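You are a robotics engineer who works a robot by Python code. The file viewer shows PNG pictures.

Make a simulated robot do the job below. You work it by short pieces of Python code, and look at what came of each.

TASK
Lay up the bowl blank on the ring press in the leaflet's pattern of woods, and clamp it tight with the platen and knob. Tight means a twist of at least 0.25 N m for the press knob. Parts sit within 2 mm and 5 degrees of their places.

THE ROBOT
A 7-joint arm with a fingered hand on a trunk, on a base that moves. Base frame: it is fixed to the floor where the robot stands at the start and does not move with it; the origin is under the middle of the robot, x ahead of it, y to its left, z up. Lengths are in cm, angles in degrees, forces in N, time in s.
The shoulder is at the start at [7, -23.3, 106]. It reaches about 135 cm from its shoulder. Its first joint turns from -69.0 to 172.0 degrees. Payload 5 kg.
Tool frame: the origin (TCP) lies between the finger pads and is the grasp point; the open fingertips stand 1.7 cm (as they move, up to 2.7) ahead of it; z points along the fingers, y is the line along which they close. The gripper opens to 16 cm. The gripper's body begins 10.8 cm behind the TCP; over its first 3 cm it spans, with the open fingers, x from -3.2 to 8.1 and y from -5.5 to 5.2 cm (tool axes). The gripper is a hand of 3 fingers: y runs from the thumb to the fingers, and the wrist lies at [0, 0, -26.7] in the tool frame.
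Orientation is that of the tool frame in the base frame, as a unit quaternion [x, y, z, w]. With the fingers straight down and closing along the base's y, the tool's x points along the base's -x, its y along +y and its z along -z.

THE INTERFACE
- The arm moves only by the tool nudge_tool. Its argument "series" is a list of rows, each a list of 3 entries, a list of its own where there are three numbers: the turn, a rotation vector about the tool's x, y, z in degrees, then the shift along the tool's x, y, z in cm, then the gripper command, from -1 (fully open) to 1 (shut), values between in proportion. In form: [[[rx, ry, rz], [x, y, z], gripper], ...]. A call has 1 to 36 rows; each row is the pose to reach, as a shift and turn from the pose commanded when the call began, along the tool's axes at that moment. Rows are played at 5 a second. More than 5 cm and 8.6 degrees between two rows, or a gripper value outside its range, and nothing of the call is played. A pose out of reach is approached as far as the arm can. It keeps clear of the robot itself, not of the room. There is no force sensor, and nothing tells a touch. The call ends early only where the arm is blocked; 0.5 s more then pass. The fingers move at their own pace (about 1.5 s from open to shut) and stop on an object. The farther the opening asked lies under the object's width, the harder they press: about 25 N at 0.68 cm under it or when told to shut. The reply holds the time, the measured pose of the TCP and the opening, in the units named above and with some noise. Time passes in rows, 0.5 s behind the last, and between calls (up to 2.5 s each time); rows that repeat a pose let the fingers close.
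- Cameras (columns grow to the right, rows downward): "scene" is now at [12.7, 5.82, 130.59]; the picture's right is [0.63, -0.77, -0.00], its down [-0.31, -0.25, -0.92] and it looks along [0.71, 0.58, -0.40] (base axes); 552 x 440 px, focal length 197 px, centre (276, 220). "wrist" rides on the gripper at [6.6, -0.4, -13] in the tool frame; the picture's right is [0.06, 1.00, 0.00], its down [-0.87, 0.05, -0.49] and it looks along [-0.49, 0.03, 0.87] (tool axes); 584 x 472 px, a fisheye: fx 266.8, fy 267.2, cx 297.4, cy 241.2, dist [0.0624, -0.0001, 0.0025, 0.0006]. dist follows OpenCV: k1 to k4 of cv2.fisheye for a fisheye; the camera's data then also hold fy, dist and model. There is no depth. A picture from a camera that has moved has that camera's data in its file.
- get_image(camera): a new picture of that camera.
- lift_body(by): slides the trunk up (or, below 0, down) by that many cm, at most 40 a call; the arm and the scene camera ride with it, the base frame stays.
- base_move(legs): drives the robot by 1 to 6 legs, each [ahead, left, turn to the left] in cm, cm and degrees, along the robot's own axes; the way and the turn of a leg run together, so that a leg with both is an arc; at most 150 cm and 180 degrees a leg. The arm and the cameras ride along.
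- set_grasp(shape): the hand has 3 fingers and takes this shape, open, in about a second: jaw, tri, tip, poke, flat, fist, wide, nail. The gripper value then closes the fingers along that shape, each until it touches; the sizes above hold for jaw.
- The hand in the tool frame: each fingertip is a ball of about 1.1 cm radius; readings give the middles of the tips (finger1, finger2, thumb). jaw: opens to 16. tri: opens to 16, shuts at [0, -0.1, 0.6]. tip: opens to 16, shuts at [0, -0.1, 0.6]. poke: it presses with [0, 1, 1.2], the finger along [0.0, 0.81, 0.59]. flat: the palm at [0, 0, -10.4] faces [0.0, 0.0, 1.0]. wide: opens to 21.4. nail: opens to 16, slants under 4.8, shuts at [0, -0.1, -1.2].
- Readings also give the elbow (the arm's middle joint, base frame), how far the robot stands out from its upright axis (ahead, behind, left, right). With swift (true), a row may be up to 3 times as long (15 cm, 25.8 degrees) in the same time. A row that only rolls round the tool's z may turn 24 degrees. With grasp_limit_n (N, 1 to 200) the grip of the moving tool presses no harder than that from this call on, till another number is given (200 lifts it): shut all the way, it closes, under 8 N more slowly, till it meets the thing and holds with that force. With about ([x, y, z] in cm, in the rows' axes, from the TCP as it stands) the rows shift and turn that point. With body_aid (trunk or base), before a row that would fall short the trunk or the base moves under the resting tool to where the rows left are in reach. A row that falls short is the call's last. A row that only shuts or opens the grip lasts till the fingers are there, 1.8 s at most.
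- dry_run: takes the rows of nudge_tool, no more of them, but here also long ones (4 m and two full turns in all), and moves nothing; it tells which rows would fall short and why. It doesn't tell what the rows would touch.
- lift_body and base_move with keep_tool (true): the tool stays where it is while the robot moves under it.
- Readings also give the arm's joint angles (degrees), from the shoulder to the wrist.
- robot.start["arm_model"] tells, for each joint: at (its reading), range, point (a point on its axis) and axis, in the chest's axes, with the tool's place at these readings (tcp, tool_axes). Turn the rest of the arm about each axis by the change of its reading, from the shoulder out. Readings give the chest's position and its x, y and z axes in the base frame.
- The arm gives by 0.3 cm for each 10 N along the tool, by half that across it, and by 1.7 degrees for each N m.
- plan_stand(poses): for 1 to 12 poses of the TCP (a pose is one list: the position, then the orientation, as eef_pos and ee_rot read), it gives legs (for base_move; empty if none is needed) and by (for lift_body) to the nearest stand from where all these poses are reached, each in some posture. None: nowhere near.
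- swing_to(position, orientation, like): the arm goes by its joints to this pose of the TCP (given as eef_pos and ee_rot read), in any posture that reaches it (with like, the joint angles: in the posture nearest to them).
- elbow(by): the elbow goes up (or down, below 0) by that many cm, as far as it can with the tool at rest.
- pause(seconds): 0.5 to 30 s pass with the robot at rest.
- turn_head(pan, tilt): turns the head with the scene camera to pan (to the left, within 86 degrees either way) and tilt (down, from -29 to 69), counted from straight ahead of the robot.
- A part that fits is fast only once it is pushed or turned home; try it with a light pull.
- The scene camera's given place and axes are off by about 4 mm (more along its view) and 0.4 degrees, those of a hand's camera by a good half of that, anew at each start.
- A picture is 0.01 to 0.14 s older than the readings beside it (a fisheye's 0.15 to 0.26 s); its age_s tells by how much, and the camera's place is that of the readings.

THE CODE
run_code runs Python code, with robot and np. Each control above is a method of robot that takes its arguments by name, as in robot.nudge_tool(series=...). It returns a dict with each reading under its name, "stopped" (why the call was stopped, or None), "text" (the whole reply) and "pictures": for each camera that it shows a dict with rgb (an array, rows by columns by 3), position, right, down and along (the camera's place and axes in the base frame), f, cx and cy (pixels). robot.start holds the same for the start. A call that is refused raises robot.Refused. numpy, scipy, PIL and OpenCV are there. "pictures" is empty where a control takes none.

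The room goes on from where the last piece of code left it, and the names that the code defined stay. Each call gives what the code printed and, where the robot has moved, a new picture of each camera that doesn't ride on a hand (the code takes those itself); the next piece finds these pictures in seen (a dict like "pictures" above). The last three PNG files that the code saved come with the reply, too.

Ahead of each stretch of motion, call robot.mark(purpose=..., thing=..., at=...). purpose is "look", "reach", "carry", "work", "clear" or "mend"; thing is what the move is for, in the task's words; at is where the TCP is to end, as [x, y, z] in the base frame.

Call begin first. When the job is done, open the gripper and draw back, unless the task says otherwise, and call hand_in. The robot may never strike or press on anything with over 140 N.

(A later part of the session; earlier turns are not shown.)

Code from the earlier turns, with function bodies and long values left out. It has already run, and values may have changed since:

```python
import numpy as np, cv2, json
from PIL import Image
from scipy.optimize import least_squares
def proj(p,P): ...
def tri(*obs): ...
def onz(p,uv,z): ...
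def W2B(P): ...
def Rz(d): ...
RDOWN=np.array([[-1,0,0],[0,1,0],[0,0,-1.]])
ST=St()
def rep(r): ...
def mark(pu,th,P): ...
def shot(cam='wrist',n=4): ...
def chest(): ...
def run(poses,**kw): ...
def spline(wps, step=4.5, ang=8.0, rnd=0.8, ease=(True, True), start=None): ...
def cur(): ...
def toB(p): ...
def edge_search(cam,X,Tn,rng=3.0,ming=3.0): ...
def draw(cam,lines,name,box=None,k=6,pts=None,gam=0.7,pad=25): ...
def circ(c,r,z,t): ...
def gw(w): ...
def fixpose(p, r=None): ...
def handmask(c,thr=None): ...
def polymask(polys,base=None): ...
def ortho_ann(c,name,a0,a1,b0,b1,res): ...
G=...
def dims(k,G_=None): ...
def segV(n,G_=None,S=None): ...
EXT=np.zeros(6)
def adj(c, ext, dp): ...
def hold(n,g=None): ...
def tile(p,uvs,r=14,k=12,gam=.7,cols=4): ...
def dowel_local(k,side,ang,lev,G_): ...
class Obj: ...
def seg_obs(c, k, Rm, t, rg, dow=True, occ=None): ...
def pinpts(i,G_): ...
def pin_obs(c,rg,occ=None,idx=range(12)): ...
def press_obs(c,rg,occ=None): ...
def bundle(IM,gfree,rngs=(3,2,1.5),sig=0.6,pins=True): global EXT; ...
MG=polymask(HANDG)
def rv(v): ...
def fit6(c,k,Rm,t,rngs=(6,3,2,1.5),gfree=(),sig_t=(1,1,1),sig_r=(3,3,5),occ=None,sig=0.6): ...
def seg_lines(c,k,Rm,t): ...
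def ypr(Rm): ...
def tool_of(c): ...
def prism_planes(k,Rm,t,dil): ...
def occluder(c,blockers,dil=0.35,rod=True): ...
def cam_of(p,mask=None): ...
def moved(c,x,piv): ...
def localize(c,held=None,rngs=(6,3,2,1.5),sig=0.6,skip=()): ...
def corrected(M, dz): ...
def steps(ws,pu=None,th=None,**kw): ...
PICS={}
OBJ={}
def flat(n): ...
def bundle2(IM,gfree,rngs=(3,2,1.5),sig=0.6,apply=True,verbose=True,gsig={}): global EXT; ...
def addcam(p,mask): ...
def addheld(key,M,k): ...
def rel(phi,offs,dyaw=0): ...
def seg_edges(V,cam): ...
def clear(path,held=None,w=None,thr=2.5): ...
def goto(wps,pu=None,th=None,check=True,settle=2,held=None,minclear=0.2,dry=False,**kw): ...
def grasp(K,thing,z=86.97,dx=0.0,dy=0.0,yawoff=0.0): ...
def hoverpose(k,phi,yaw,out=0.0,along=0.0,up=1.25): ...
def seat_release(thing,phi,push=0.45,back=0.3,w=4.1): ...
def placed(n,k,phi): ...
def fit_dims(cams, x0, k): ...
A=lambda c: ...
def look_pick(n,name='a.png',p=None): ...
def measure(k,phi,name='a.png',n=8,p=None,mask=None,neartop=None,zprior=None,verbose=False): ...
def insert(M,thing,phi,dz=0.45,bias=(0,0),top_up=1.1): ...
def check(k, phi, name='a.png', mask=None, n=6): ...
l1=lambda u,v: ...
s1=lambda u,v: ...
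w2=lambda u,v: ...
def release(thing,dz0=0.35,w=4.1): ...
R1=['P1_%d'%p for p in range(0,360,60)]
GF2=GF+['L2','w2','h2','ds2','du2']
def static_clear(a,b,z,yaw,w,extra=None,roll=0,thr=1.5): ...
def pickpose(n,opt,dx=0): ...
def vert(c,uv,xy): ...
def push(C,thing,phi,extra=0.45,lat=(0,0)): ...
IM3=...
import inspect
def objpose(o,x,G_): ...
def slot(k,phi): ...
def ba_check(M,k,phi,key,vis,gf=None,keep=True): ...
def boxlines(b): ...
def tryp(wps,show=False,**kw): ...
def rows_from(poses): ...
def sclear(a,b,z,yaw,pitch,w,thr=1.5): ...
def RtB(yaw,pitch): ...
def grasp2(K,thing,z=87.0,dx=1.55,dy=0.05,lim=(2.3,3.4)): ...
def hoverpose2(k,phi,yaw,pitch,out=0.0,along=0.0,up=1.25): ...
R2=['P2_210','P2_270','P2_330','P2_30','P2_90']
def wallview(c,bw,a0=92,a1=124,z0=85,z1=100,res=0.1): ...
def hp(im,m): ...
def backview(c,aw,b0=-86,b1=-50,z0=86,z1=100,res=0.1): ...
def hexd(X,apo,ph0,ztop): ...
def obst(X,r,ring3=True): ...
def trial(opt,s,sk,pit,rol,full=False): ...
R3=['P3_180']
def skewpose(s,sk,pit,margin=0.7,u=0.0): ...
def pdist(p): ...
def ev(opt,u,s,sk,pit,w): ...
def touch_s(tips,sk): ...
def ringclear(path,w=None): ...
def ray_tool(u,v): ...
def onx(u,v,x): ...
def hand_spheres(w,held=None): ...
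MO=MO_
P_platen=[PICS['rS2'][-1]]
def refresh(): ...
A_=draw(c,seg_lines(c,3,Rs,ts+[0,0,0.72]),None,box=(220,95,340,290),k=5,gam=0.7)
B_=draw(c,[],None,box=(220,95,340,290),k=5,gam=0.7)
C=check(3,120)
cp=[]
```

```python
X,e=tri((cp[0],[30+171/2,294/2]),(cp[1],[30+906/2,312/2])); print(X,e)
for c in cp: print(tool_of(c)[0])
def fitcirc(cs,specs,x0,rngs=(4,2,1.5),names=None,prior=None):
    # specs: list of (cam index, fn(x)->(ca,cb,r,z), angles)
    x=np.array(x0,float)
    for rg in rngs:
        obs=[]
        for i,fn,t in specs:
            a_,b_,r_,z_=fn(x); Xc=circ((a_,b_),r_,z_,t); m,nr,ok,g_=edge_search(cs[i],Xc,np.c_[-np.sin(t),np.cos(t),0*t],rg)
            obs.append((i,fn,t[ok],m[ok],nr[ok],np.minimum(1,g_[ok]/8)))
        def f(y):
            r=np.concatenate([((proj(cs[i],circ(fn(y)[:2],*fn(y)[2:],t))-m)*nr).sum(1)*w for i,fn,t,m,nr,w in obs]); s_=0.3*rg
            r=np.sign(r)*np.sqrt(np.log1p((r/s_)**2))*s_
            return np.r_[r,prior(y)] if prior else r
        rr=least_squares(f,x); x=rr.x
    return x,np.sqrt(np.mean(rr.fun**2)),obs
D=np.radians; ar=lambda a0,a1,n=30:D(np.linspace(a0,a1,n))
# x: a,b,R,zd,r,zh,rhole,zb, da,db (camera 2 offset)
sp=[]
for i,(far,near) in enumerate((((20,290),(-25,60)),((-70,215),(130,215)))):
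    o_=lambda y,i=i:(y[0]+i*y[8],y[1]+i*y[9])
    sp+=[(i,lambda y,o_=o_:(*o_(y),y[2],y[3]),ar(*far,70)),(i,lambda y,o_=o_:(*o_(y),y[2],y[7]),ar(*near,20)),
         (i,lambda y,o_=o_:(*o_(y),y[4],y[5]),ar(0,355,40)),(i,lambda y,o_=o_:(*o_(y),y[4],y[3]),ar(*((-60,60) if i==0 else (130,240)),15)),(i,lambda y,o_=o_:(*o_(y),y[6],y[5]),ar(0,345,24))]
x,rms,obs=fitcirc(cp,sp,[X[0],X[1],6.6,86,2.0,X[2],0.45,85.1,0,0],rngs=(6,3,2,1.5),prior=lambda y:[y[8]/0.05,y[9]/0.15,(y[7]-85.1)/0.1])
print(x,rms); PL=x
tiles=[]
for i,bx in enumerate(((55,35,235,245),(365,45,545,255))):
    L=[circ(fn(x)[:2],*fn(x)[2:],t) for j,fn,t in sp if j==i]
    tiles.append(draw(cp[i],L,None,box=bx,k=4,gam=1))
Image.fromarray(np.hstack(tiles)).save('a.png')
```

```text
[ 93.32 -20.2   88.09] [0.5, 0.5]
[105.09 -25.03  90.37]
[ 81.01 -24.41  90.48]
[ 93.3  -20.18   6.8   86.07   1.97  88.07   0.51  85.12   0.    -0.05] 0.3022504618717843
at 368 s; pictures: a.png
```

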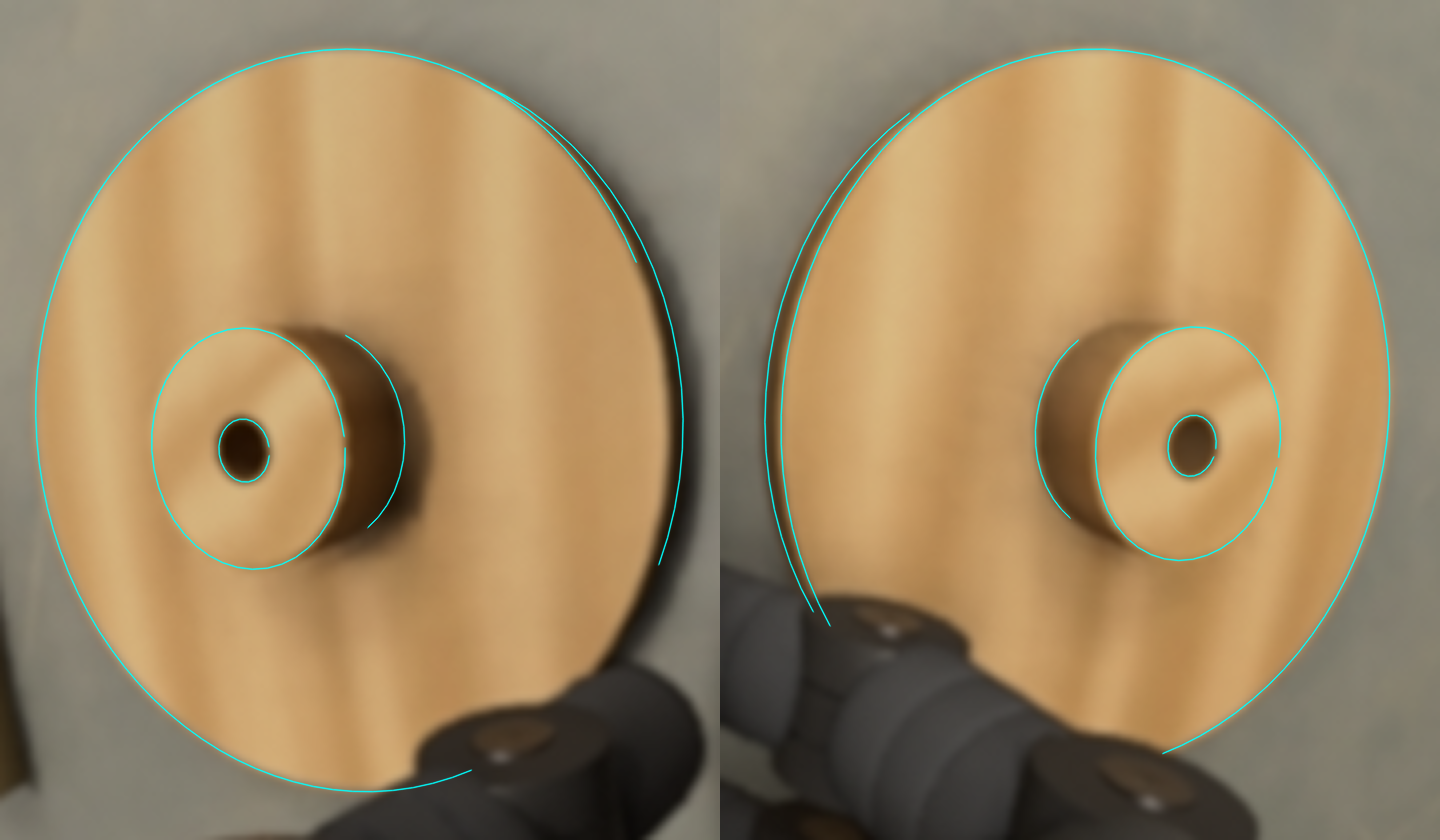

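```python
IM3.append((addcam(C['p'],MG),['press']+R3+R2+R1))
for n in R3: OBJ[n]['sig']=np.array([.06,.06,.05,.5,.5,.8])
bundle2(IM3,GF2+['ap2','gap'],verbose=False); refresh()
for n in R3: print(n,OBJ[n]['x'])
cr=[]
for i in range(len(IM3)-12,len(IM3)):
    c0=IM3[i][0]; c=adj(c0,EXT,c0['dp']); c=dict(c); c['mask']=np.zeros_like(MO); uv=proj(c,np.array([G['pa'],G['pb'],98.6]))
    if 100<uv[0]<200 and uv[1]<240: cr.append(c)
print(len(cr))
tiles=[]
for c in cr[:12]:
    uv=proj(c,np.array([G['pa'],G['pb'],98.6])); x0=int(uv[0])-20; y0=int(uv[1])-32
    L=[circ((G['pa'],G['pb']),0.4,z_,ar(0,360)) for z_ in (98.6,96)]
    tiles.append(draw(c,L,None,box=(x0,y0,x0+66,y0+54),k=5,gam=0.7))
while len(tiles)%4: tiles.append(np.zeros_like(tiles[0]))
Image.fromarray(np.vstack([np.hstack(tiles[i:i+4]) for i in range(0,len(tiles),4)])).save('a.png')
```

```text
rms 0.267 {'zt': '85.03±0.17', 'h1': '1.70±0.01', 'h3': '1.72±0.01', 'w1': '3.02±0.00', 'w3': '3.21±0.01', 'L1': '11.45±0.02', 'L3': '8.45±0.02', 'pa': '106.61±0.02', 'pb': '-63.56±0.02', 'pz': '87.75±0.17', 'pR': '11.50±0.02', 'pr': '9.04±0.02', 'pth': '14.80±0.09', 'ph': '0.90±0.02', 'ds1': '2.12±0.00', 'du1': '-0.59±0.00', 'dh': '0.84±0.01', 'dr': '0.27±0.00', 'ap1': '8.52±0.02', 'seat': '0.26±0.01', 'L2': '10.08±0.02', 'w2': '3.22±0.00', 'h2': '1.75±0.01', 'ds2': '1.74±0.00', 'du2': '-0.70±0.00', 'ap2': '7.22±0.02', 'gap': '0.09±0.01'}
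ext [-0.07 -0.02  0.11 -0.08 -0.01 -0.07] [0.02 0.02 0.17 0.03 0.04 0.07]
P3_180 [0.02 0.02 0.04 0.39 0.12 0.89]
P3_240 [-0.08  0.18 -0.02 -0.02  0.38 -0.35]
P3_300 [-0.14  0.09  0.09  0.08 -0.31 -0.17]
P3_0 [-0.02  0.13 -0.05 -0.15 -0.16  0.28]
P3_60 [ 0.04 -0.03  0.03  0.26 -0.08  0.78]
P3_120 [-0.08  0.   -0.02 -0.05 -0.13 -0.1 ]
9
at 368 s; pictures: a.png
```

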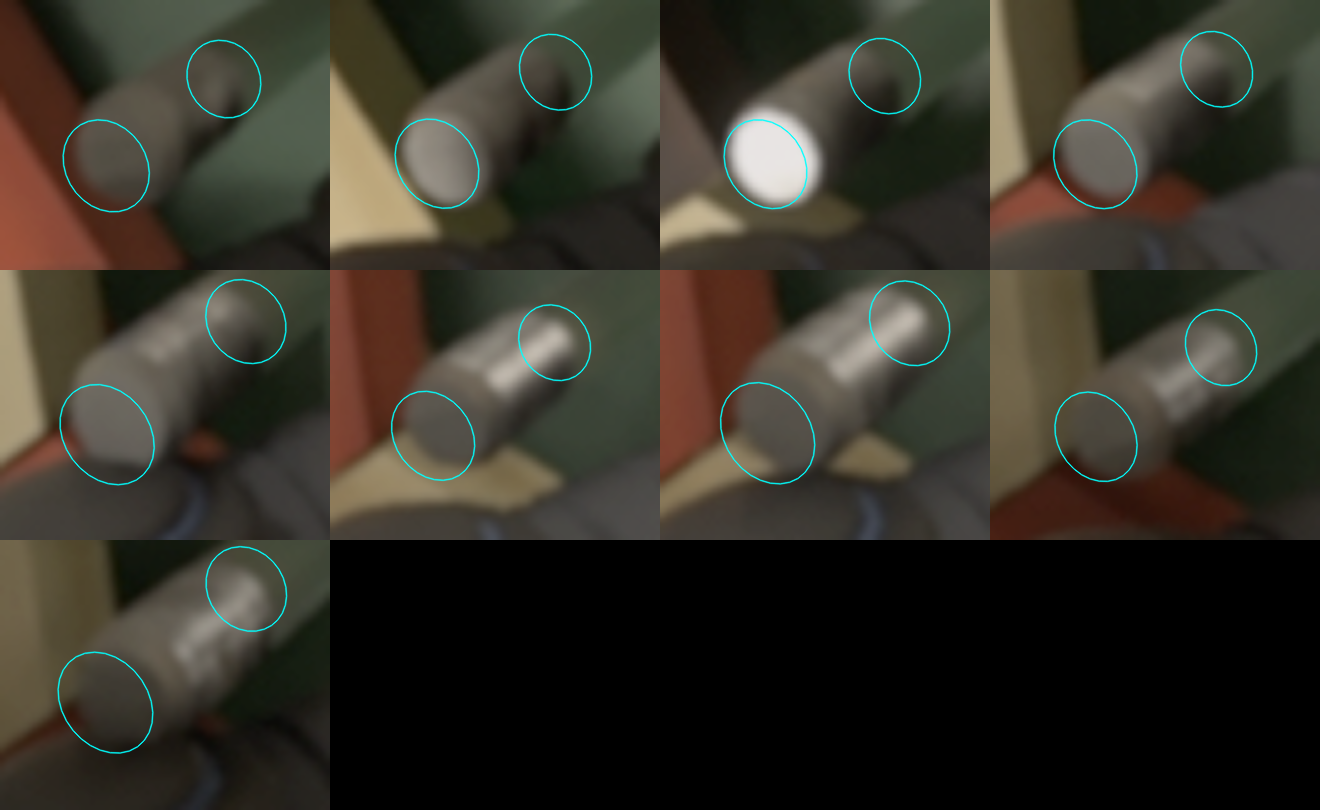

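```python
sp=[]
for i,c in enumerate(cr):
    az=np.degrees(np.arctan2(G['pb']-c['position'][1],G['pa']-c['position'][0]))
    sp.append((i,lambda y:(y[0],y[1],y[2],y[3]),ar(az-70,az+70,14) if i not in (1,2) else ar(0,345,24)))
x,rms,obs=fitcirc(cr,sp,[G['pa'],G['pb'],0.35,98.35],rngs=(2.5,1.5,1.5)); print(x,rms,[len(o[2]) for o in obs]); ROD=x
tiles=[]
for c in cr[:8]:
    uv=proj(c,np.array([G['pa'],G['pb'],98.6])); x0=int(uv[0])-20; y0=int(uv[1])-32
    L=[circ(x[:2],x[2],x[3],ar(0,360)),circ(x[:2],0.45,x[3]-0.3,ar(0,360)),circ(x[:2],0.45,96,ar(0,360))]
    tiles.append(draw(c,L,None,box=(x0,y0,x0+66,y0+54),k=5,gam=0.7))
Image.fromarray(np.vstack([np.hstack(tiles[i:i+4]) for i in range(0,len(tiles),4)])).save('a.png')
print('ring3 top',slot(3,0)[1][2]+G['h3'])
# red knob from stored views
cK=[cam_of(PICS[n][-1],np.zeros_like(MO)) for n in ('dM1','rM2','cL1','dL3','dM2')]
tiles=[]
for c in cK:
    uv=proj(c,np.array([79,17,86.5])); print(uv)
    if 0<uv[0]<584 and 0<uv[1]<472:
        x0=int(np.clip(uv[0]-45,0,494)); y0=int(np.clip(uv[1]-40,0,392)); tiles.append(draw(c,[],None,box=(x0,y0,x0+90,y0+80),k=4,gam=0.8))
Image.fromarray(np.hstack(tiles)).save('b.png')
```

```text
[106.59 -63.52   0.41  98.38] 0.33619750293806816 [14, 23, 24, 14, 14, 14, 13, 10, 13]
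ring3 top 93.36050080099848
[346.06 394.44]
[374.58 408.71]
[370.51  15.1 ]
[540.44 295.08]
[ 16.55 220.42]
at 368 s; pictures: a.png, b.png
```

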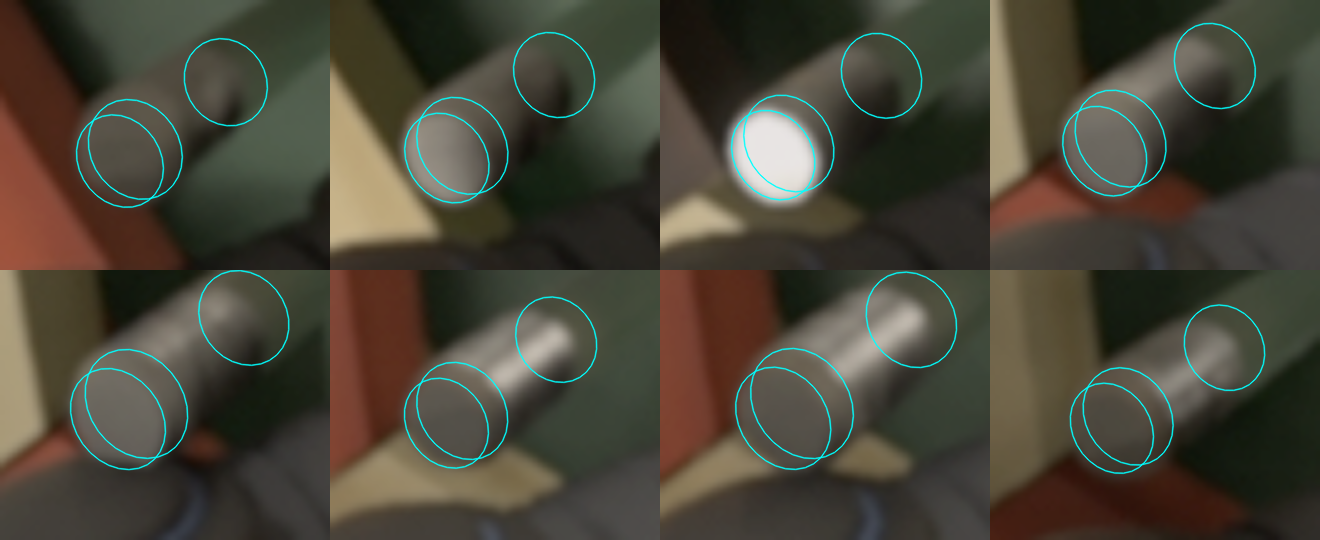

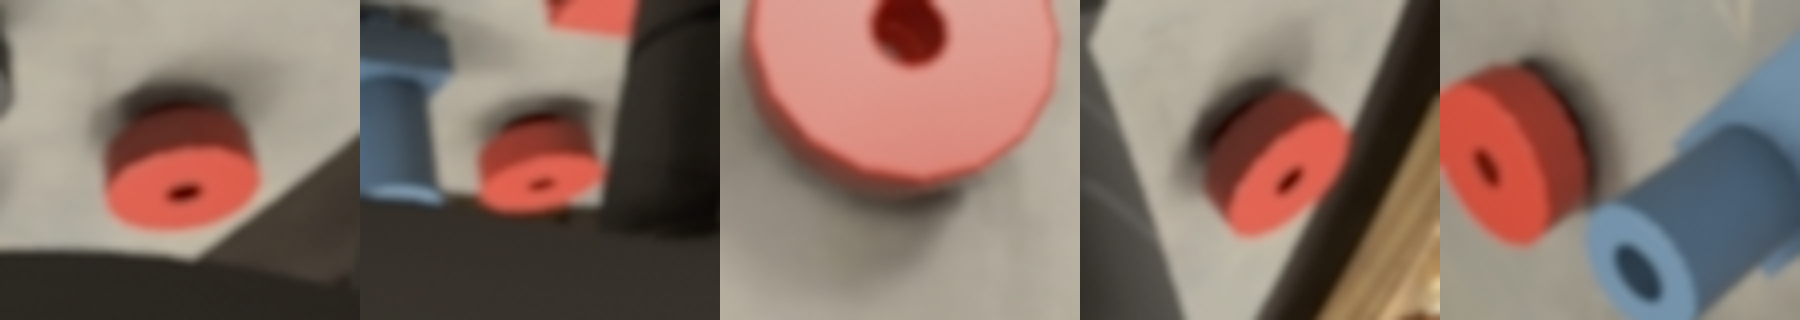

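```python
def boxof(c):
    uv=proj(c,np.array([79,17,86.5])); return int(np.clip(uv[0]-45,0,494)),int(np.clip(uv[1]-40,0,392))
hp_=[(185,192),(541-360,184),(908-720,30),(1289-1080,181),(1487-1440,168)]
obs=[(c,[boxof(c)[0]+(u+.5)/4-.5,boxof(c)[1]+(v+.5)/4-.5]) for c,(u,v) in zip(cK,hp_)]
X,e=tri(*obs); print(X,e)
KN=X.copy(); tiles=[]
for c,(_,uv) in zip(cK,obs):
    Xi=onz(c,np.array(uv),X[2])
    L=[circ(Xi,2.25,X[2],ar(0,360,40)),circ(Xi,2.25,X[2]-1.8,ar(0,360,40)),circ(Xi,0.5,X[2],ar(0,360,40)),circ(Xi,1.2,85.1,ar(0,360,40))]
    x0,y0=boxof(c); tiles.append(draw(c,L,None,box=(x0,y0,x0+90,y0+80),k=4,gam=0.6))
Image.fromarray(np.hstack(tiles)).save('b.png')
sc=shot('scene',n=8); sc=toB(sc); uv=proj(sc,np.array([82,17,86.5])); print(uv)
draw(sc,[],'a.png',box=(int(uv[0])-25,int(uv[1])-25,int(uv[0])+25,int(uv[1])+20),k=14,gam=0.8);
```

```text
[78.8  17.18 87.24] [0.7, 0.3, 0.6, 0.9, 0.7]
[231.87 310.47]
at 368 s; pictures: b.png, a.png
```

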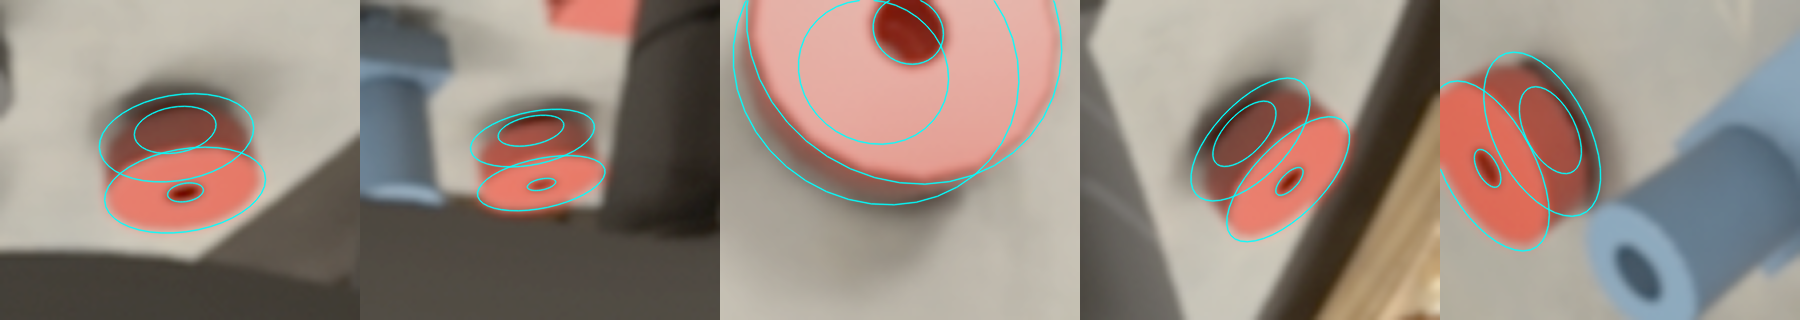

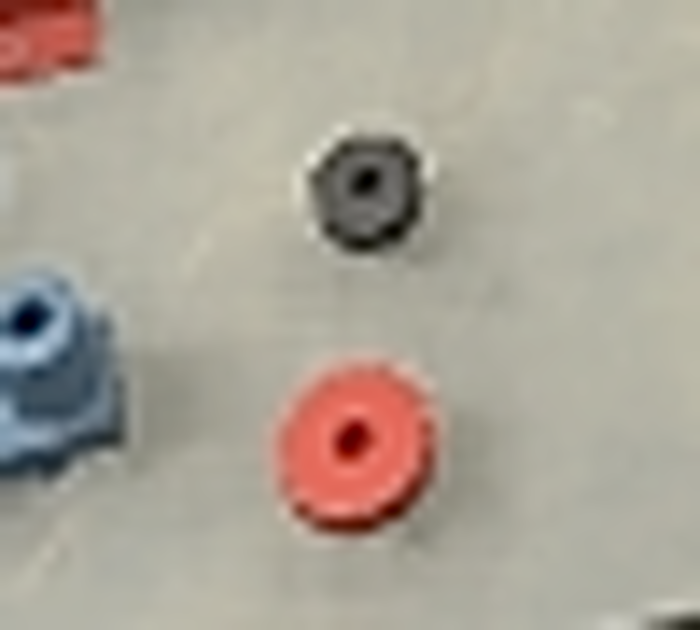

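```python
release('red short segment',dz0=0.35,w=3.9)
ch0=chest()[0][2]
mark('clear','red short segment',ST.P+[0,0,6])
r=robot.lift_body(by=6); print(r['text'][:600])
ST.last=r; ST.P=ST.P+np.array([0,0,6.0]); rep(r); print(chest()[0][2]-ch0)
p=shot(n=8); c=cam_of(p,MO); c2,i2=localize(c); print(i2['x'],i2['rms'],tool_of(c2)[0]-W2B(ST.P))
draw(c2,[],'a.png',box=(30,0,570,420),k=2,pts=i2['m']);
```

```text
t 369.3 B [105.29 -57.73  93.54] err [ 0.06 -0.02  0.09] rot [ 0.11 -0.09 -0.13] w 3.97 q [58.9, 90.7, -79.0, 77.7, -74.9, 2.9, -16.1] elb [ 67.17 -59.57 144.42] chz 145.26
time_s: 370.6
eef_pos: [117.33, 25.48, 99.47]
ee_rot: [-0.574, 0.818, -0.024, -0.035]
gripper_width: 3.79
shape: jaw
fingertips: [[1.5, 3.09, 0.59], [-1.57, 2.96, 0.6], [0.0, -3.06, 0.5]]
joint angles: [58.8, 90.7, -79.1, 77.7, -74.8, 2.9, -16.1]
elbow: [89.59, -0.53, 150.34]
trunk travel left (down, up): [-90.2, 3.8]
robot x, y, heading: [12.78, 21.77, 66.6]
stands out: [54.2, 28.0, 28.0, 102.6]
chest position: [13.98, 21.61, 151.1]
chest axes: [[0.4, 0.9165, -0.0022], [-0.9165, 0.4, 0.0074], [0.0076, -0.001, 1.0]]
head pan, tilt: [-37.9, 38.1]
t 370.6 B [105.27 -57.75  99.47] err [ 0.04 -0.04  0.02] rot [ 0.11 -0.09 -0.13] w 3.79 q [58.8, 90.7, -79.1, 77.7, -74.8, 2.9, -16.1] elb [ 67.27 -59.18 150.34] chz 151.1
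5.840000000000003
[-0.   -0.    0.18  0.24 -0.15 -0.35] 0.3867213654105139 [-0.01 -0.12  0.19]
at 371 s; pictures: scene, a.png
```

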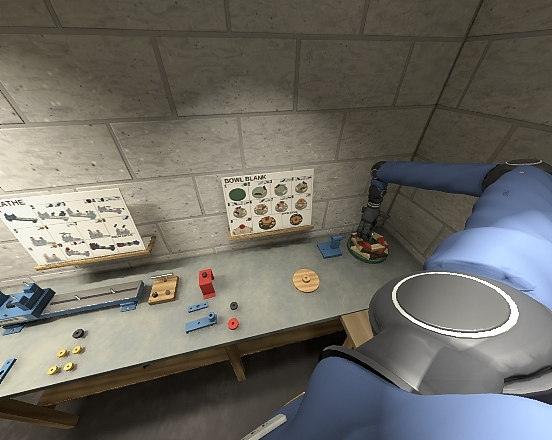

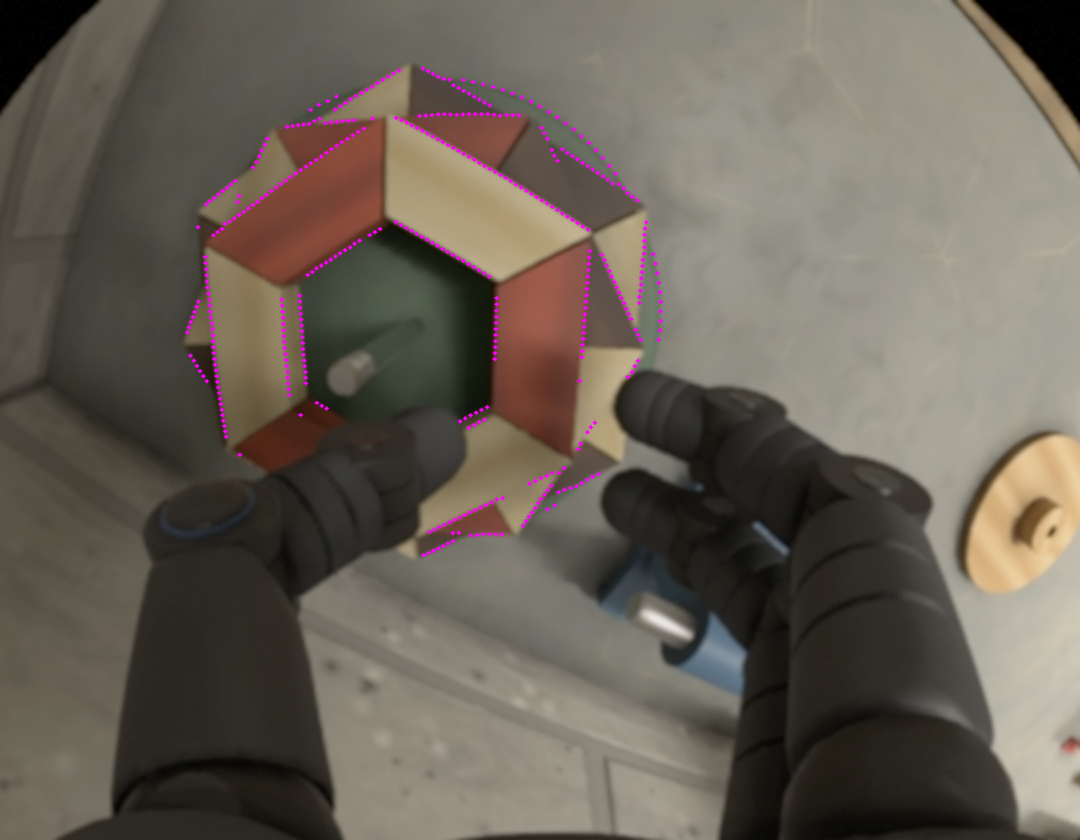

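```python
print(cur(),ST.last['time_s'],ST.last['eef_pos'],PL,ROD,KN)
c=cur(); g=gw(3.9); gP=gw(6.0)
wps=[(103,-53,99.8,38,-3,g),(97,-42,99,66,0,gw(5)),(94,-28,96,98,0,gP),(PL[0],PL[1]-1,93.5,107,0,gP),(PL[0],PL[1],91.7,107,0,gP)]
goto(wps,dry=True,settle=3,rnd=0.6,minclear=0.3,step=4.2)
```

```text
[np.float64(105.23131357957881), np.float64(-57.709602836960045), np.float64(99.45062858213065), np.float64(29.244944384176478), np.float64(-5.0), 0.5125] 370.6 [117.33, 25.48, 99.47] [ 93.3  -20.18   6.8   86.07   1.97  88.07   0.51  85.12   0.    -0.05] [106.59 -63.52   0.41  98.38] [78.8  17.18 87.24]
clearance {'rod': (2.2, 0)} rows 16
n 16 maxerr 0.00 min margins [111.  52.  63.  29.  10.  99. 122.] end [ 57.  80. -84. 115. -68. -16. -50.]
at 371 s; pictures: scene
```

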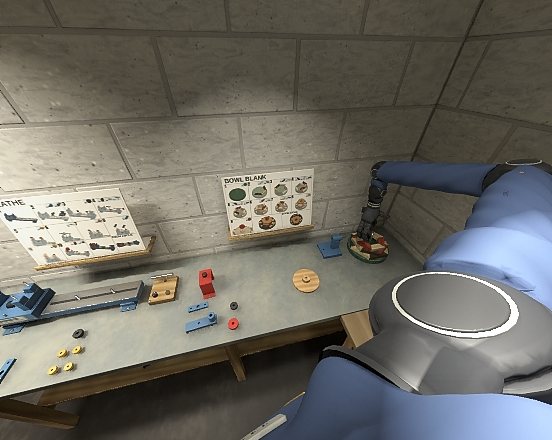

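```python
goto(wps,'reach','platen',settle=3,rnd=0.6,minclear=0.3,step=4.2)
p=shot(n=8); P_platen.append(p); c=cam_of(p,np.zeros_like(MO)); Pt,Rt=tool_of(c)
yx=np.degrees(np.arctan2(Rt[1,0],Rt[0,0]))
sp=[(0,lambda y:(y[0],y[1],6.8,y[2]-2.0),ar(yx-95,yx+95,60)),(0,lambda y:(y[0],y[1],6.8,y[2]-2.0),ar(yx+165,yx+195,10)),(0,lambda y:(y[0],y[1],1.97,y[2]),ar(0,350,36)),(0,lambda y:(y[0],y[1],0.51,y[2]),ar(0,345,24))]
x,rms,obs=fitcirc([c],sp,[PL[0],PL[1],88.07],rngs=(5,3,1.5)); print(x,rms,'in tool',Rt.T@(x-Pt),'tcp-cmd',Pt-W2B(ST.P))
draw(c,[circ(fn(x)[:2],*fn(x)[2:],t) for j,fn,t in sp],'a.png',box=(30,0,570,420),k=2);
```

```text
clearance {'rod': (2.2, 0)} rows 16
n 16 maxerr 0.00 min margins [111.  52.  63.  29.  10.  99. 122.] end [ 57.  80. -84. 115. -68. -16. -50.]
t 373.9 B [ 93.41 -20.01  91.85] err [0.11 0.16 0.15] rot [ 0.19  0.12 -0.16] w 5.86 q [54.1, 80.0, -80.7, 115.0, -68.3, -16.3, -49.9] elb [ 73.92 -54.49 144.24] chz 151.45
[ 93.23 -20.15  88.21] 0.21841975344482234 in tool [-0.08  0.15  3.62] tcp-cmd [ 0.09 -0.02  0.14]
at 374 s; pictures: scene, a.png
```

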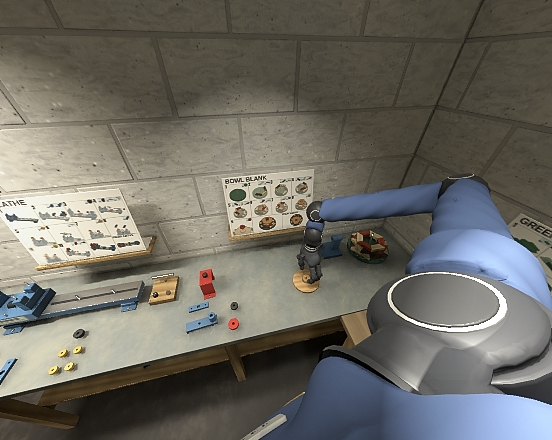

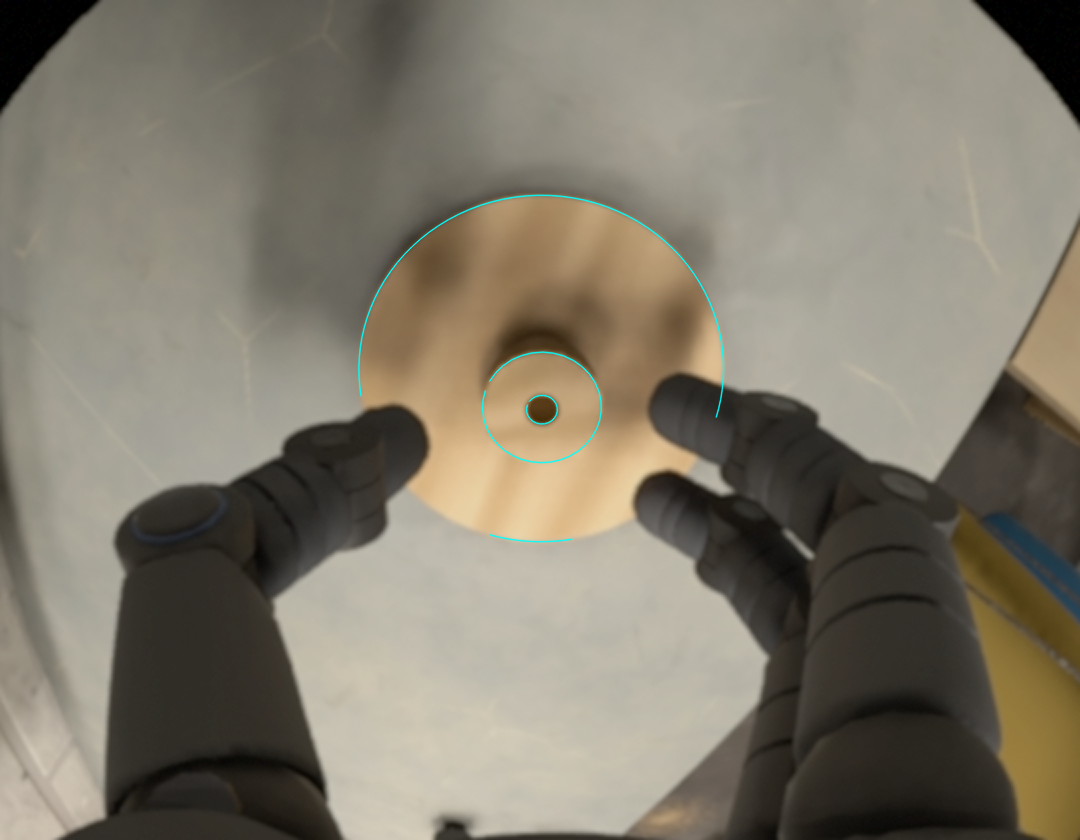

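```python
cc=cur(); off=Rt@(Rt.T@(x-Pt)-[0,0.2,0]); off=(x-Pt)-Rz(107)@RDOWN@[0,0.2,0]
w=[cc[0]+off[0],cc[1]+off[1],87.92,107,0,cc[5]]
path=spline([cc,[w[0],w[1],89.8,107,0,cc[5]],w],step=1.5,rnd=0.5); path+=[path[-1],(path[-1][0],path[-1][1],1.0)]
mark('reach','platen',path[-1][0]); r=run(path); rep(r); print(r['fingertips'])
assert not ST.bad and 3.0<r['gripper_width']<4.3
hx=(Rz(107)@RDOWN)[:,0]; pre=np.array([ROD[0],ROD[1],0])-7.8*hx-Rz(107)@RDOWN@[0,0.2,0]
c=cur()
wps=[(c[0],c[1],92,107,0,1),(95,-28,98,107,0,1),(99,-41,102.3,107,0,1),(pre[0]-0.1,pre[1]+0.1,102.3,107,0,1)]
goto(wps,dry=True,settle=3,rnd=0.7,step=3.8)
```

```text
t 375.9 B [ 93.33 -20.1   88.16] err [-0.   -0.03  0.24] rot [ 0.19  0.12 -0.16] w 3.48 q [51.5, 78.3, -81.7, 112.3, -64.8, -17.8, -51.9] elb [ 74.31 -53.74 142.78] chz 151.45
[[1.52, 2.89, 0.59], [-1.53, 2.78, 0.57], [-0.04, -2.86, 0.48]]
clearance {} rows 16
n 16 maxerr 0.00 min margins [112.  51.  66.  29.  13.  98.  81.] end [ 54.  95. -74.  85. -70.   4. -91.]
at 376 s; pictures: scene
```

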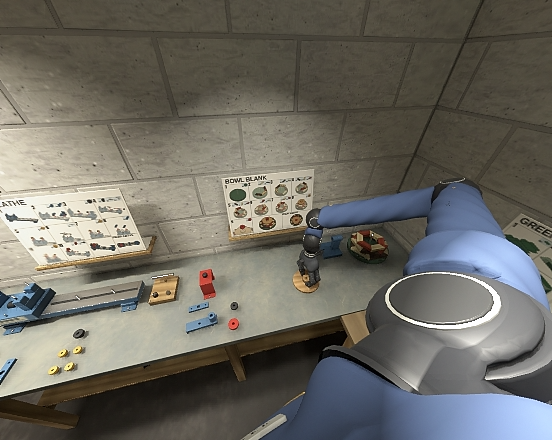

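```python
goto(wps,'carry','platen',settle=3,rnd=0.7,step=3.8)
def held_platen(c,x0=(0,0.2,-0.1,0,0)):
    # x: hub-top centre in the tool frame and two tilts; circles are fitted in the tool frame
    Pt,Rt=tool_of(c); x=np.array(x0,float)
    specs=[(6.8,2.0,ar(-92,92,60)),(6.8,2.0,ar(168,195,10)),(1.97,0,ar(-60,45,14)),(1.97,0,ar(140,230,12)),(0.51,0,ar(0,345,24))]
    def pts(y,r_,dz,t):
        Rr=rv([y[3],y[4],0]); return (np.c_[r_*np.cos(t),r_*np.sin(t),np.full(len(t),dz)]@Rr.T+y[:3])@Rt.T+Pt
    for rg in (6,3,2,1.5):
        obs=[]
        for r_,dz,t in specs:
            Xc=pts(x,r_,dz,t); m,nr,ok,g_=edge_search(c,Xc,pts(x,r_,dz,t+0.01)-Xc,rg); obs.append((r_,dz,t[ok],m[ok],nr[ok],np.minimum(1,g_[ok]/8)))
        def f(y):
            r=np.concatenate([((proj(c,pts(y,r_,dz,t))-m)*nr).sum(1)*w for r_,dz,t,m,nr,w in obs if len(t)]); s_=0.3*rg
            return np.r_[np.sign(r)*np.sqrt(np.log1p((r/s_)**2))*s_/0.6,y[3:]/1.5]
        rr=least_squares(f,x); x=rr.x
    sd=np.sqrt(np.diag(np.linalg.inv(rr.jac.T@rr.jac))); Rr=rv([x[3],x[4],0])
    return dict(x=x,sd=sd,rms=np.sqrt(np.mean(rr.fun**2))*0.6,bottom=x[:3]+Rr@[0,0,3.0],L=[pts(x,r_,dz,t) for r_,dz,t in specs],full=lambda:pts(x,6.95,2.0,ar(0,360,60)),full2=lambda:pts(x,6.95,3.0,ar(0,360,60)))
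p=shot(n=8); c=cam_of(p,np.zeros_like(MO)); HP=held_platen(c); print(HP['x'],HP['sd'],HP['rms'],'bottom',HP['bottom'])
mk=np.zeros(MO.shape,np.uint8); cv2.fillConvexPoly(mk,cv2.convexHull(proj(c,np.vstack([HP['full'](),HP['full2']()])).astype(np.int32)),1); MP=(cv2.dilate(mk,np.ones((7,7)))>0)|MO|MG
c=cam_of(p,MP); c2,i2=localize(c); Pt,Rt=tool_of(c2); print('cam',i2['x'],i2['sd'],i2['rms'],i2['n'],'tcp-cmd',Pt-W2B(ST.P))
c3=dict(c2); c3['mask']=np.zeros_like(MO)
xr,rms,obs=fitcirc([c3],[(0,lambda y:(y[0],y[1],0.41,ROD[3]),ar(0,345,24))],ROD[:2],rngs=(3,1.5)); print('rod seen at',xr,rms,len(obs[0][2]),'model',ROD[:2])
B=Pt+Rt@HP['bottom']; print('hole bottom',B,'tilt',ypr(Rt@rv([*HP['x'][3:],0])@RDOWN.T)[:2])
draw(c2,[(l-tool_of(c)[0])@tool_of(c)[1]@Rt.T+Pt for l in HP['L']]+[circ(xr,0.41,ROD[3],ar(0,360))],'a.png',box=(30,0,570,420),k=2,pts=i2['m']);
```

```text
clearance {} rows 16
n 16 maxerr 0.00 min margins [112.  51.  66.  29.  13.  98.  81.] end [ 54.  95. -74.  85. -70.   4. -91.]
t 379.2 B [104.32 -55.93 102.29] err [-0.08 -0.02 -0.01] rot [ 0.19  0.12 -0.16] w 0.0 q [53.6, 95.4, -73.4, 85.3, -70.4, 4.7, -90.2] elb [ 63.77 -61.07 152.72] chz 151.0
[ 0.17  0.29 -0.46  4.04 -1.41] [0.03 0.01 0.04 0.33 0.79] 0.5028971307475569 bottom [0.09 0.07 2.54]
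cam [ 0.1  -0.1  -0.    0.06  0.11 -0.02] [0.03 0.03 0.03 0.13 0.11 0.11] 0.3320540206689828 281 tcp-cmd [ 0.06 -0.18 -0.01]
rod seen at [106.64 -63.65] 0.441040602896486 23 model [106.59 -63.52]
hole bottom [104.41 -56.18  99.76] tilt [-3.95 -1.78]
at 379 s; pictures: scene, a.png
```

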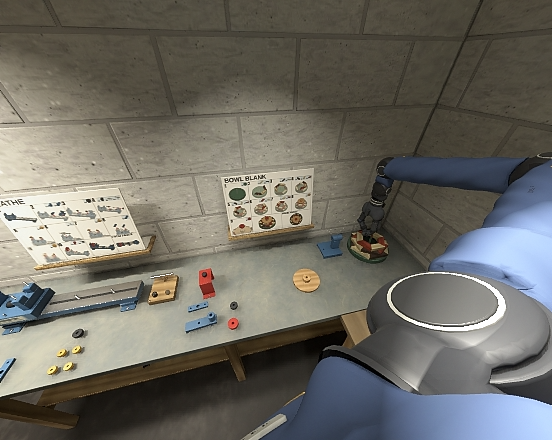

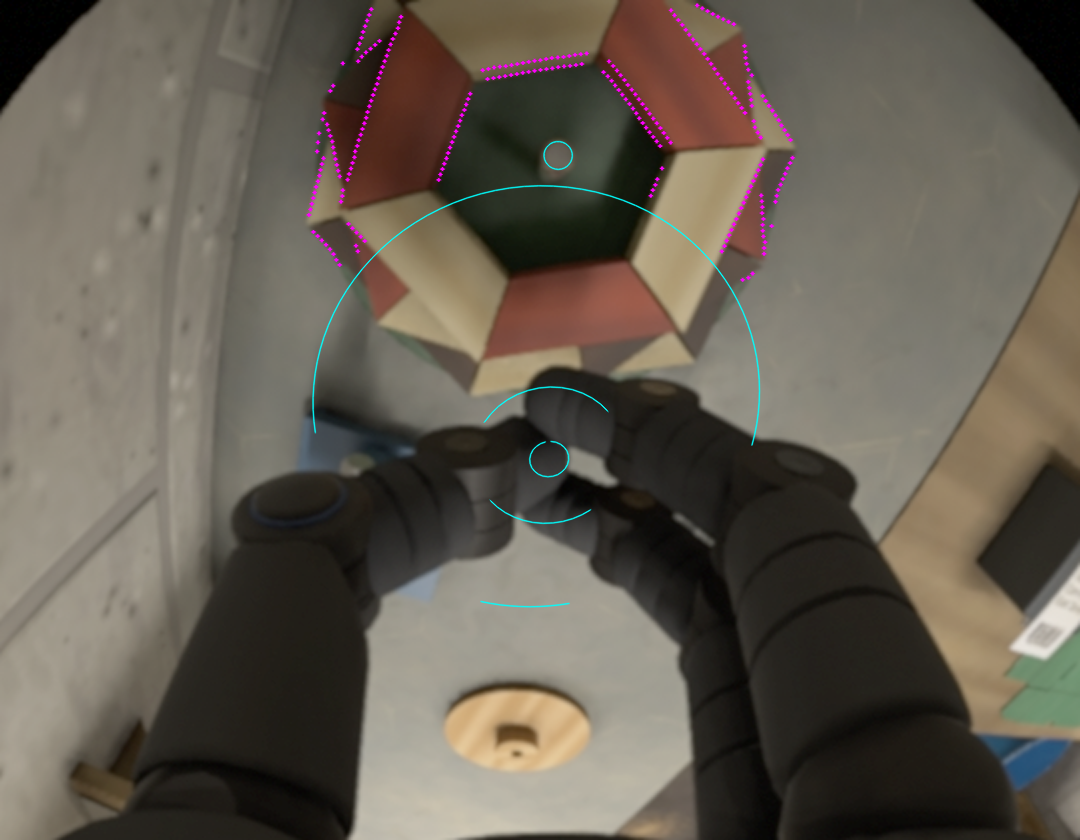

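```python
c=cam_of(p,np.zeros_like(MO)); c=moved(c,i2['x'],tool_of(c)[0])
X0=onz(c,np.array([30+517/2,753/2]),88.07); print('hole',X0)
az=np.degrees(np.arctan2(X0[1]-c['position'][1],X0[0]-c['position'][0]))
sp=[(0,lambda y:(y[0],y[1],6.8,86.07),ar(az-95,az+95,40)),(0,lambda y:(y[0],y[1],6.8,85.1),ar(az+110,az+250,30)),(0,lambda y:(y[0],y[1],1.97,88.07),ar(az+100,az+260,14))]
xp,rms,obs=fitcirc([c],sp,X0[:2],rngs=(4,2,1.5)); print(xp,rms,'was',PL[:2],'shift in tool axes',(Rz(107)@RDOWN)[:2,:2].T@(xp-PL[:2]))
A_=draw(c,[circ(fn(xp)[:2],*fn(xp)[2:],t) for j,fn,t in sp],None,box=(240,330,340,400),k=7,gam=0.8)
B_=draw(c,[],None,box=(240,330,340,400),k=7,gam=0.8)
Image.fromarray(np.hstack([A_,B_])).save('a.png')
print(ST.last['fingertips'])
```

```text
hole [ 92.97 -20.31  88.07]
[ 93.18 -20.46] 0.26393357377893695 was [ 93.3  -20.18] shift in tool axes [0.24 0.21]
[[1.55, 0.62, 0.51], [-1.51, 0.53, 0.49], [0.05, -0.31, 0.11]]
at 379 s; pictures: a.png
```

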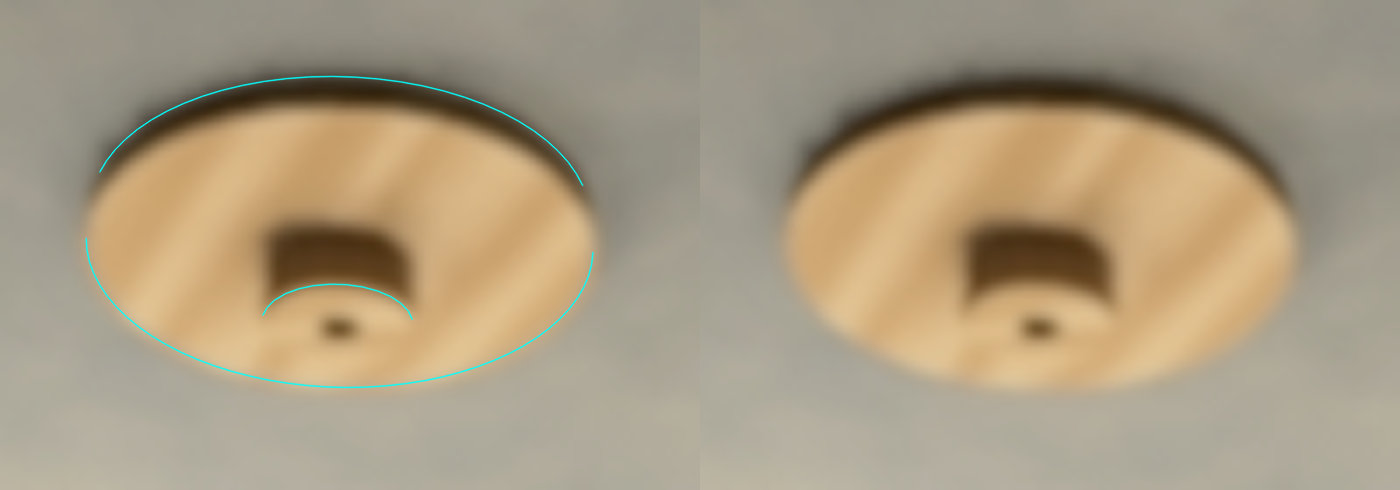

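```python
gP=gw(5.2); c=cur()
wps=[(99,-41,101,107,0,gP),(95,-27,96.5,107,0,gP),(93.3,-20.9,93,107,0,gP),(93.3,-20.2,90.6,107,0,gP)]
goto(wps,'mend','platen',settle=3,rnd=0.6,minclear=0.3,step=4.2)
p=shot(n=8); c=cam_of(p,np.zeros_like(MO)); Pt,Rt=tool_of(c)
HP=held_platen(c,(0,0.2,2.5,0,0)); print(HP['x'],HP['sd'],HP['rms'],'tcp-cmd',Pt-W2B(ST.P),'hub top at',Pt+Rt@HP['x'][:3],ST.last['fingertips'])
draw(c,HP['L'],'a.png',box=(30,0,570,420),k=2);
```

```text
clearance {} rows 14
n 14 maxerr 0.00 min margins [116.  52.  68.  29.  13.  98.  84.] end [ 52.  79. -79. 114. -68. -17. -51.]
t 382.1 B [ 93.23 -20.15  90.7 ] err [-0.07  0.05  0.1 ] rot [ 0.19  0.12 -0.16] w 5.13 q [54.7, 79.7, -82.4, 114.4, -67.1, -16.6, -50.4] elb [ 74.06 -54.51 143.99] chz 151.22
[ 0.07  0.15  2.54 -0.03  0.13] [0.01 0.01 0.02 0.21 0.16] 0.19101534515424978 tcp-cmd [ 0.09 -0.15  0.15] hub top at [ 93.27 -20.45  88.22] [[1.51, 3.59, 0.55], [-1.49, 3.59, 0.62], [0.03, -3.81, 0.46]]
at 382 s; pictures: scene, a.png
```

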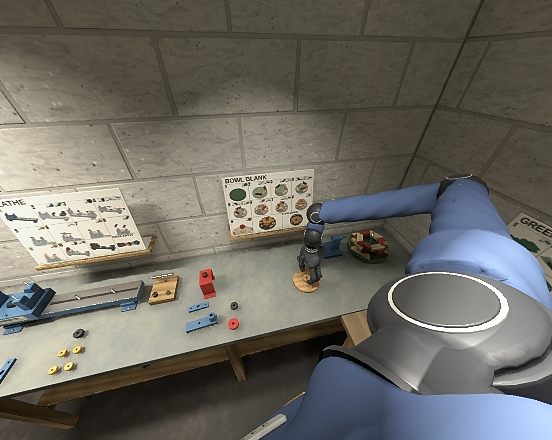

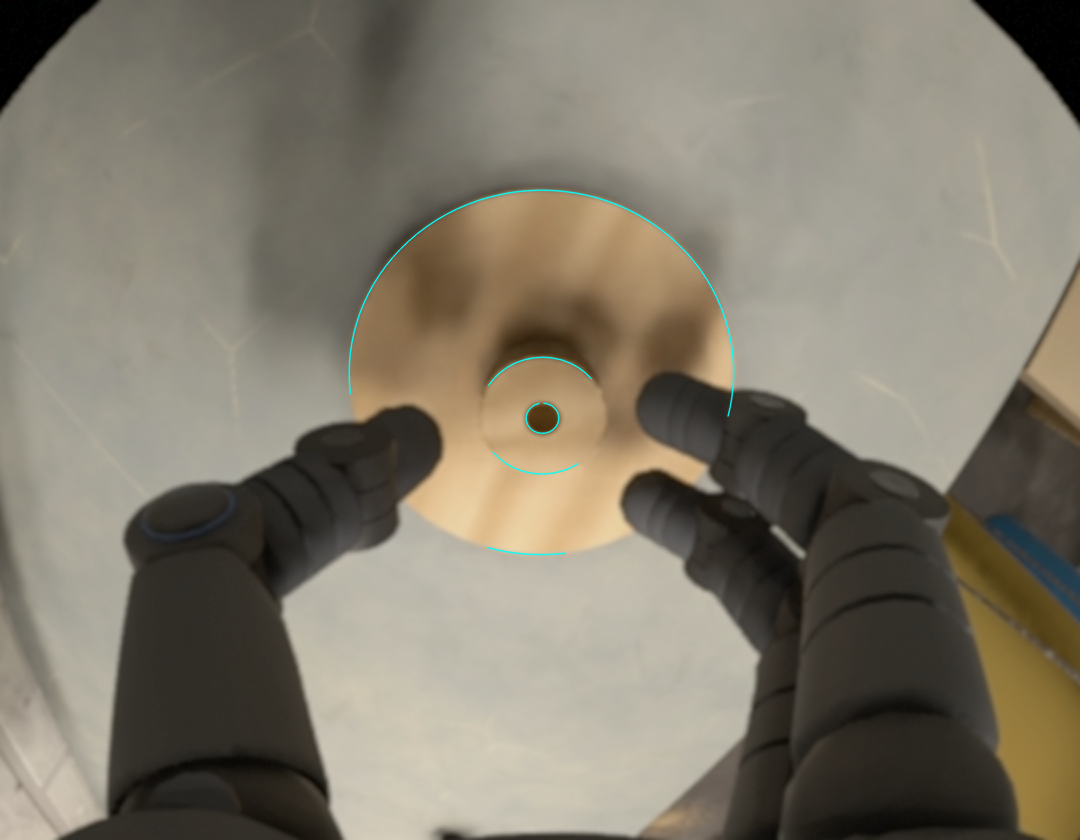

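```python
cc=cur(); off=Rz(107)@RDOWN@[HP['x'][0],HP['x'][1]-0.12,0]
w=[cc[0]+off[0],cc[1]+off[1],87.96,107,0]
ws=[w[:2]+[z_]+w[3:]+[gw(w_)] for z_,w_ in ((89.6,5.2),(88.5,5.2),(87.96,5.2),(87.96,4.7),(87.96,4.2),(87.96,3.7),(87.96,3.2),(87.96,2.7),(87.96,2.7),(87.96,2.7))]
r=steps(ws,'mend','platen'); print(r['fingertips'])
p=shot(n=8); c=cam_of(p,MG); Pt,Rt=tool_of(c)
HP=held_platen(c,(0,0.15,-0.1,0,0)); print(HP['x'],HP['sd'],HP['rms'],'tcp-cmd',Pt-W2B(ST.P))
draw(c,HP['L'],'a.png',box=(130,70,450,340),k=4);
```

```text
t 384.7 B [ 93.21 -20.39  87.99] err [-0.09 -0.12  0.03] rot [ 0.19  0.12 -0.16] w 3.34 q [52.8, 78.6, -83.1, 112.5, -64.5, -17.6, -51.9] elb [ 74.6  -53.83 142.73] chz 151.23
[[1.49, 2.69, 0.47], [-1.53, 2.41, 0.48], [-0.06, -2.48, 0.32]]
[ 0.01  0.27 -0.16 -0.03  0.26] [0.01 0.01 0.01 0.21 0.14] 0.21378236863178132 tcp-cmd [ 0.04 -0.18 -0.01]
at 385 s; pictures: scene, a.png
```

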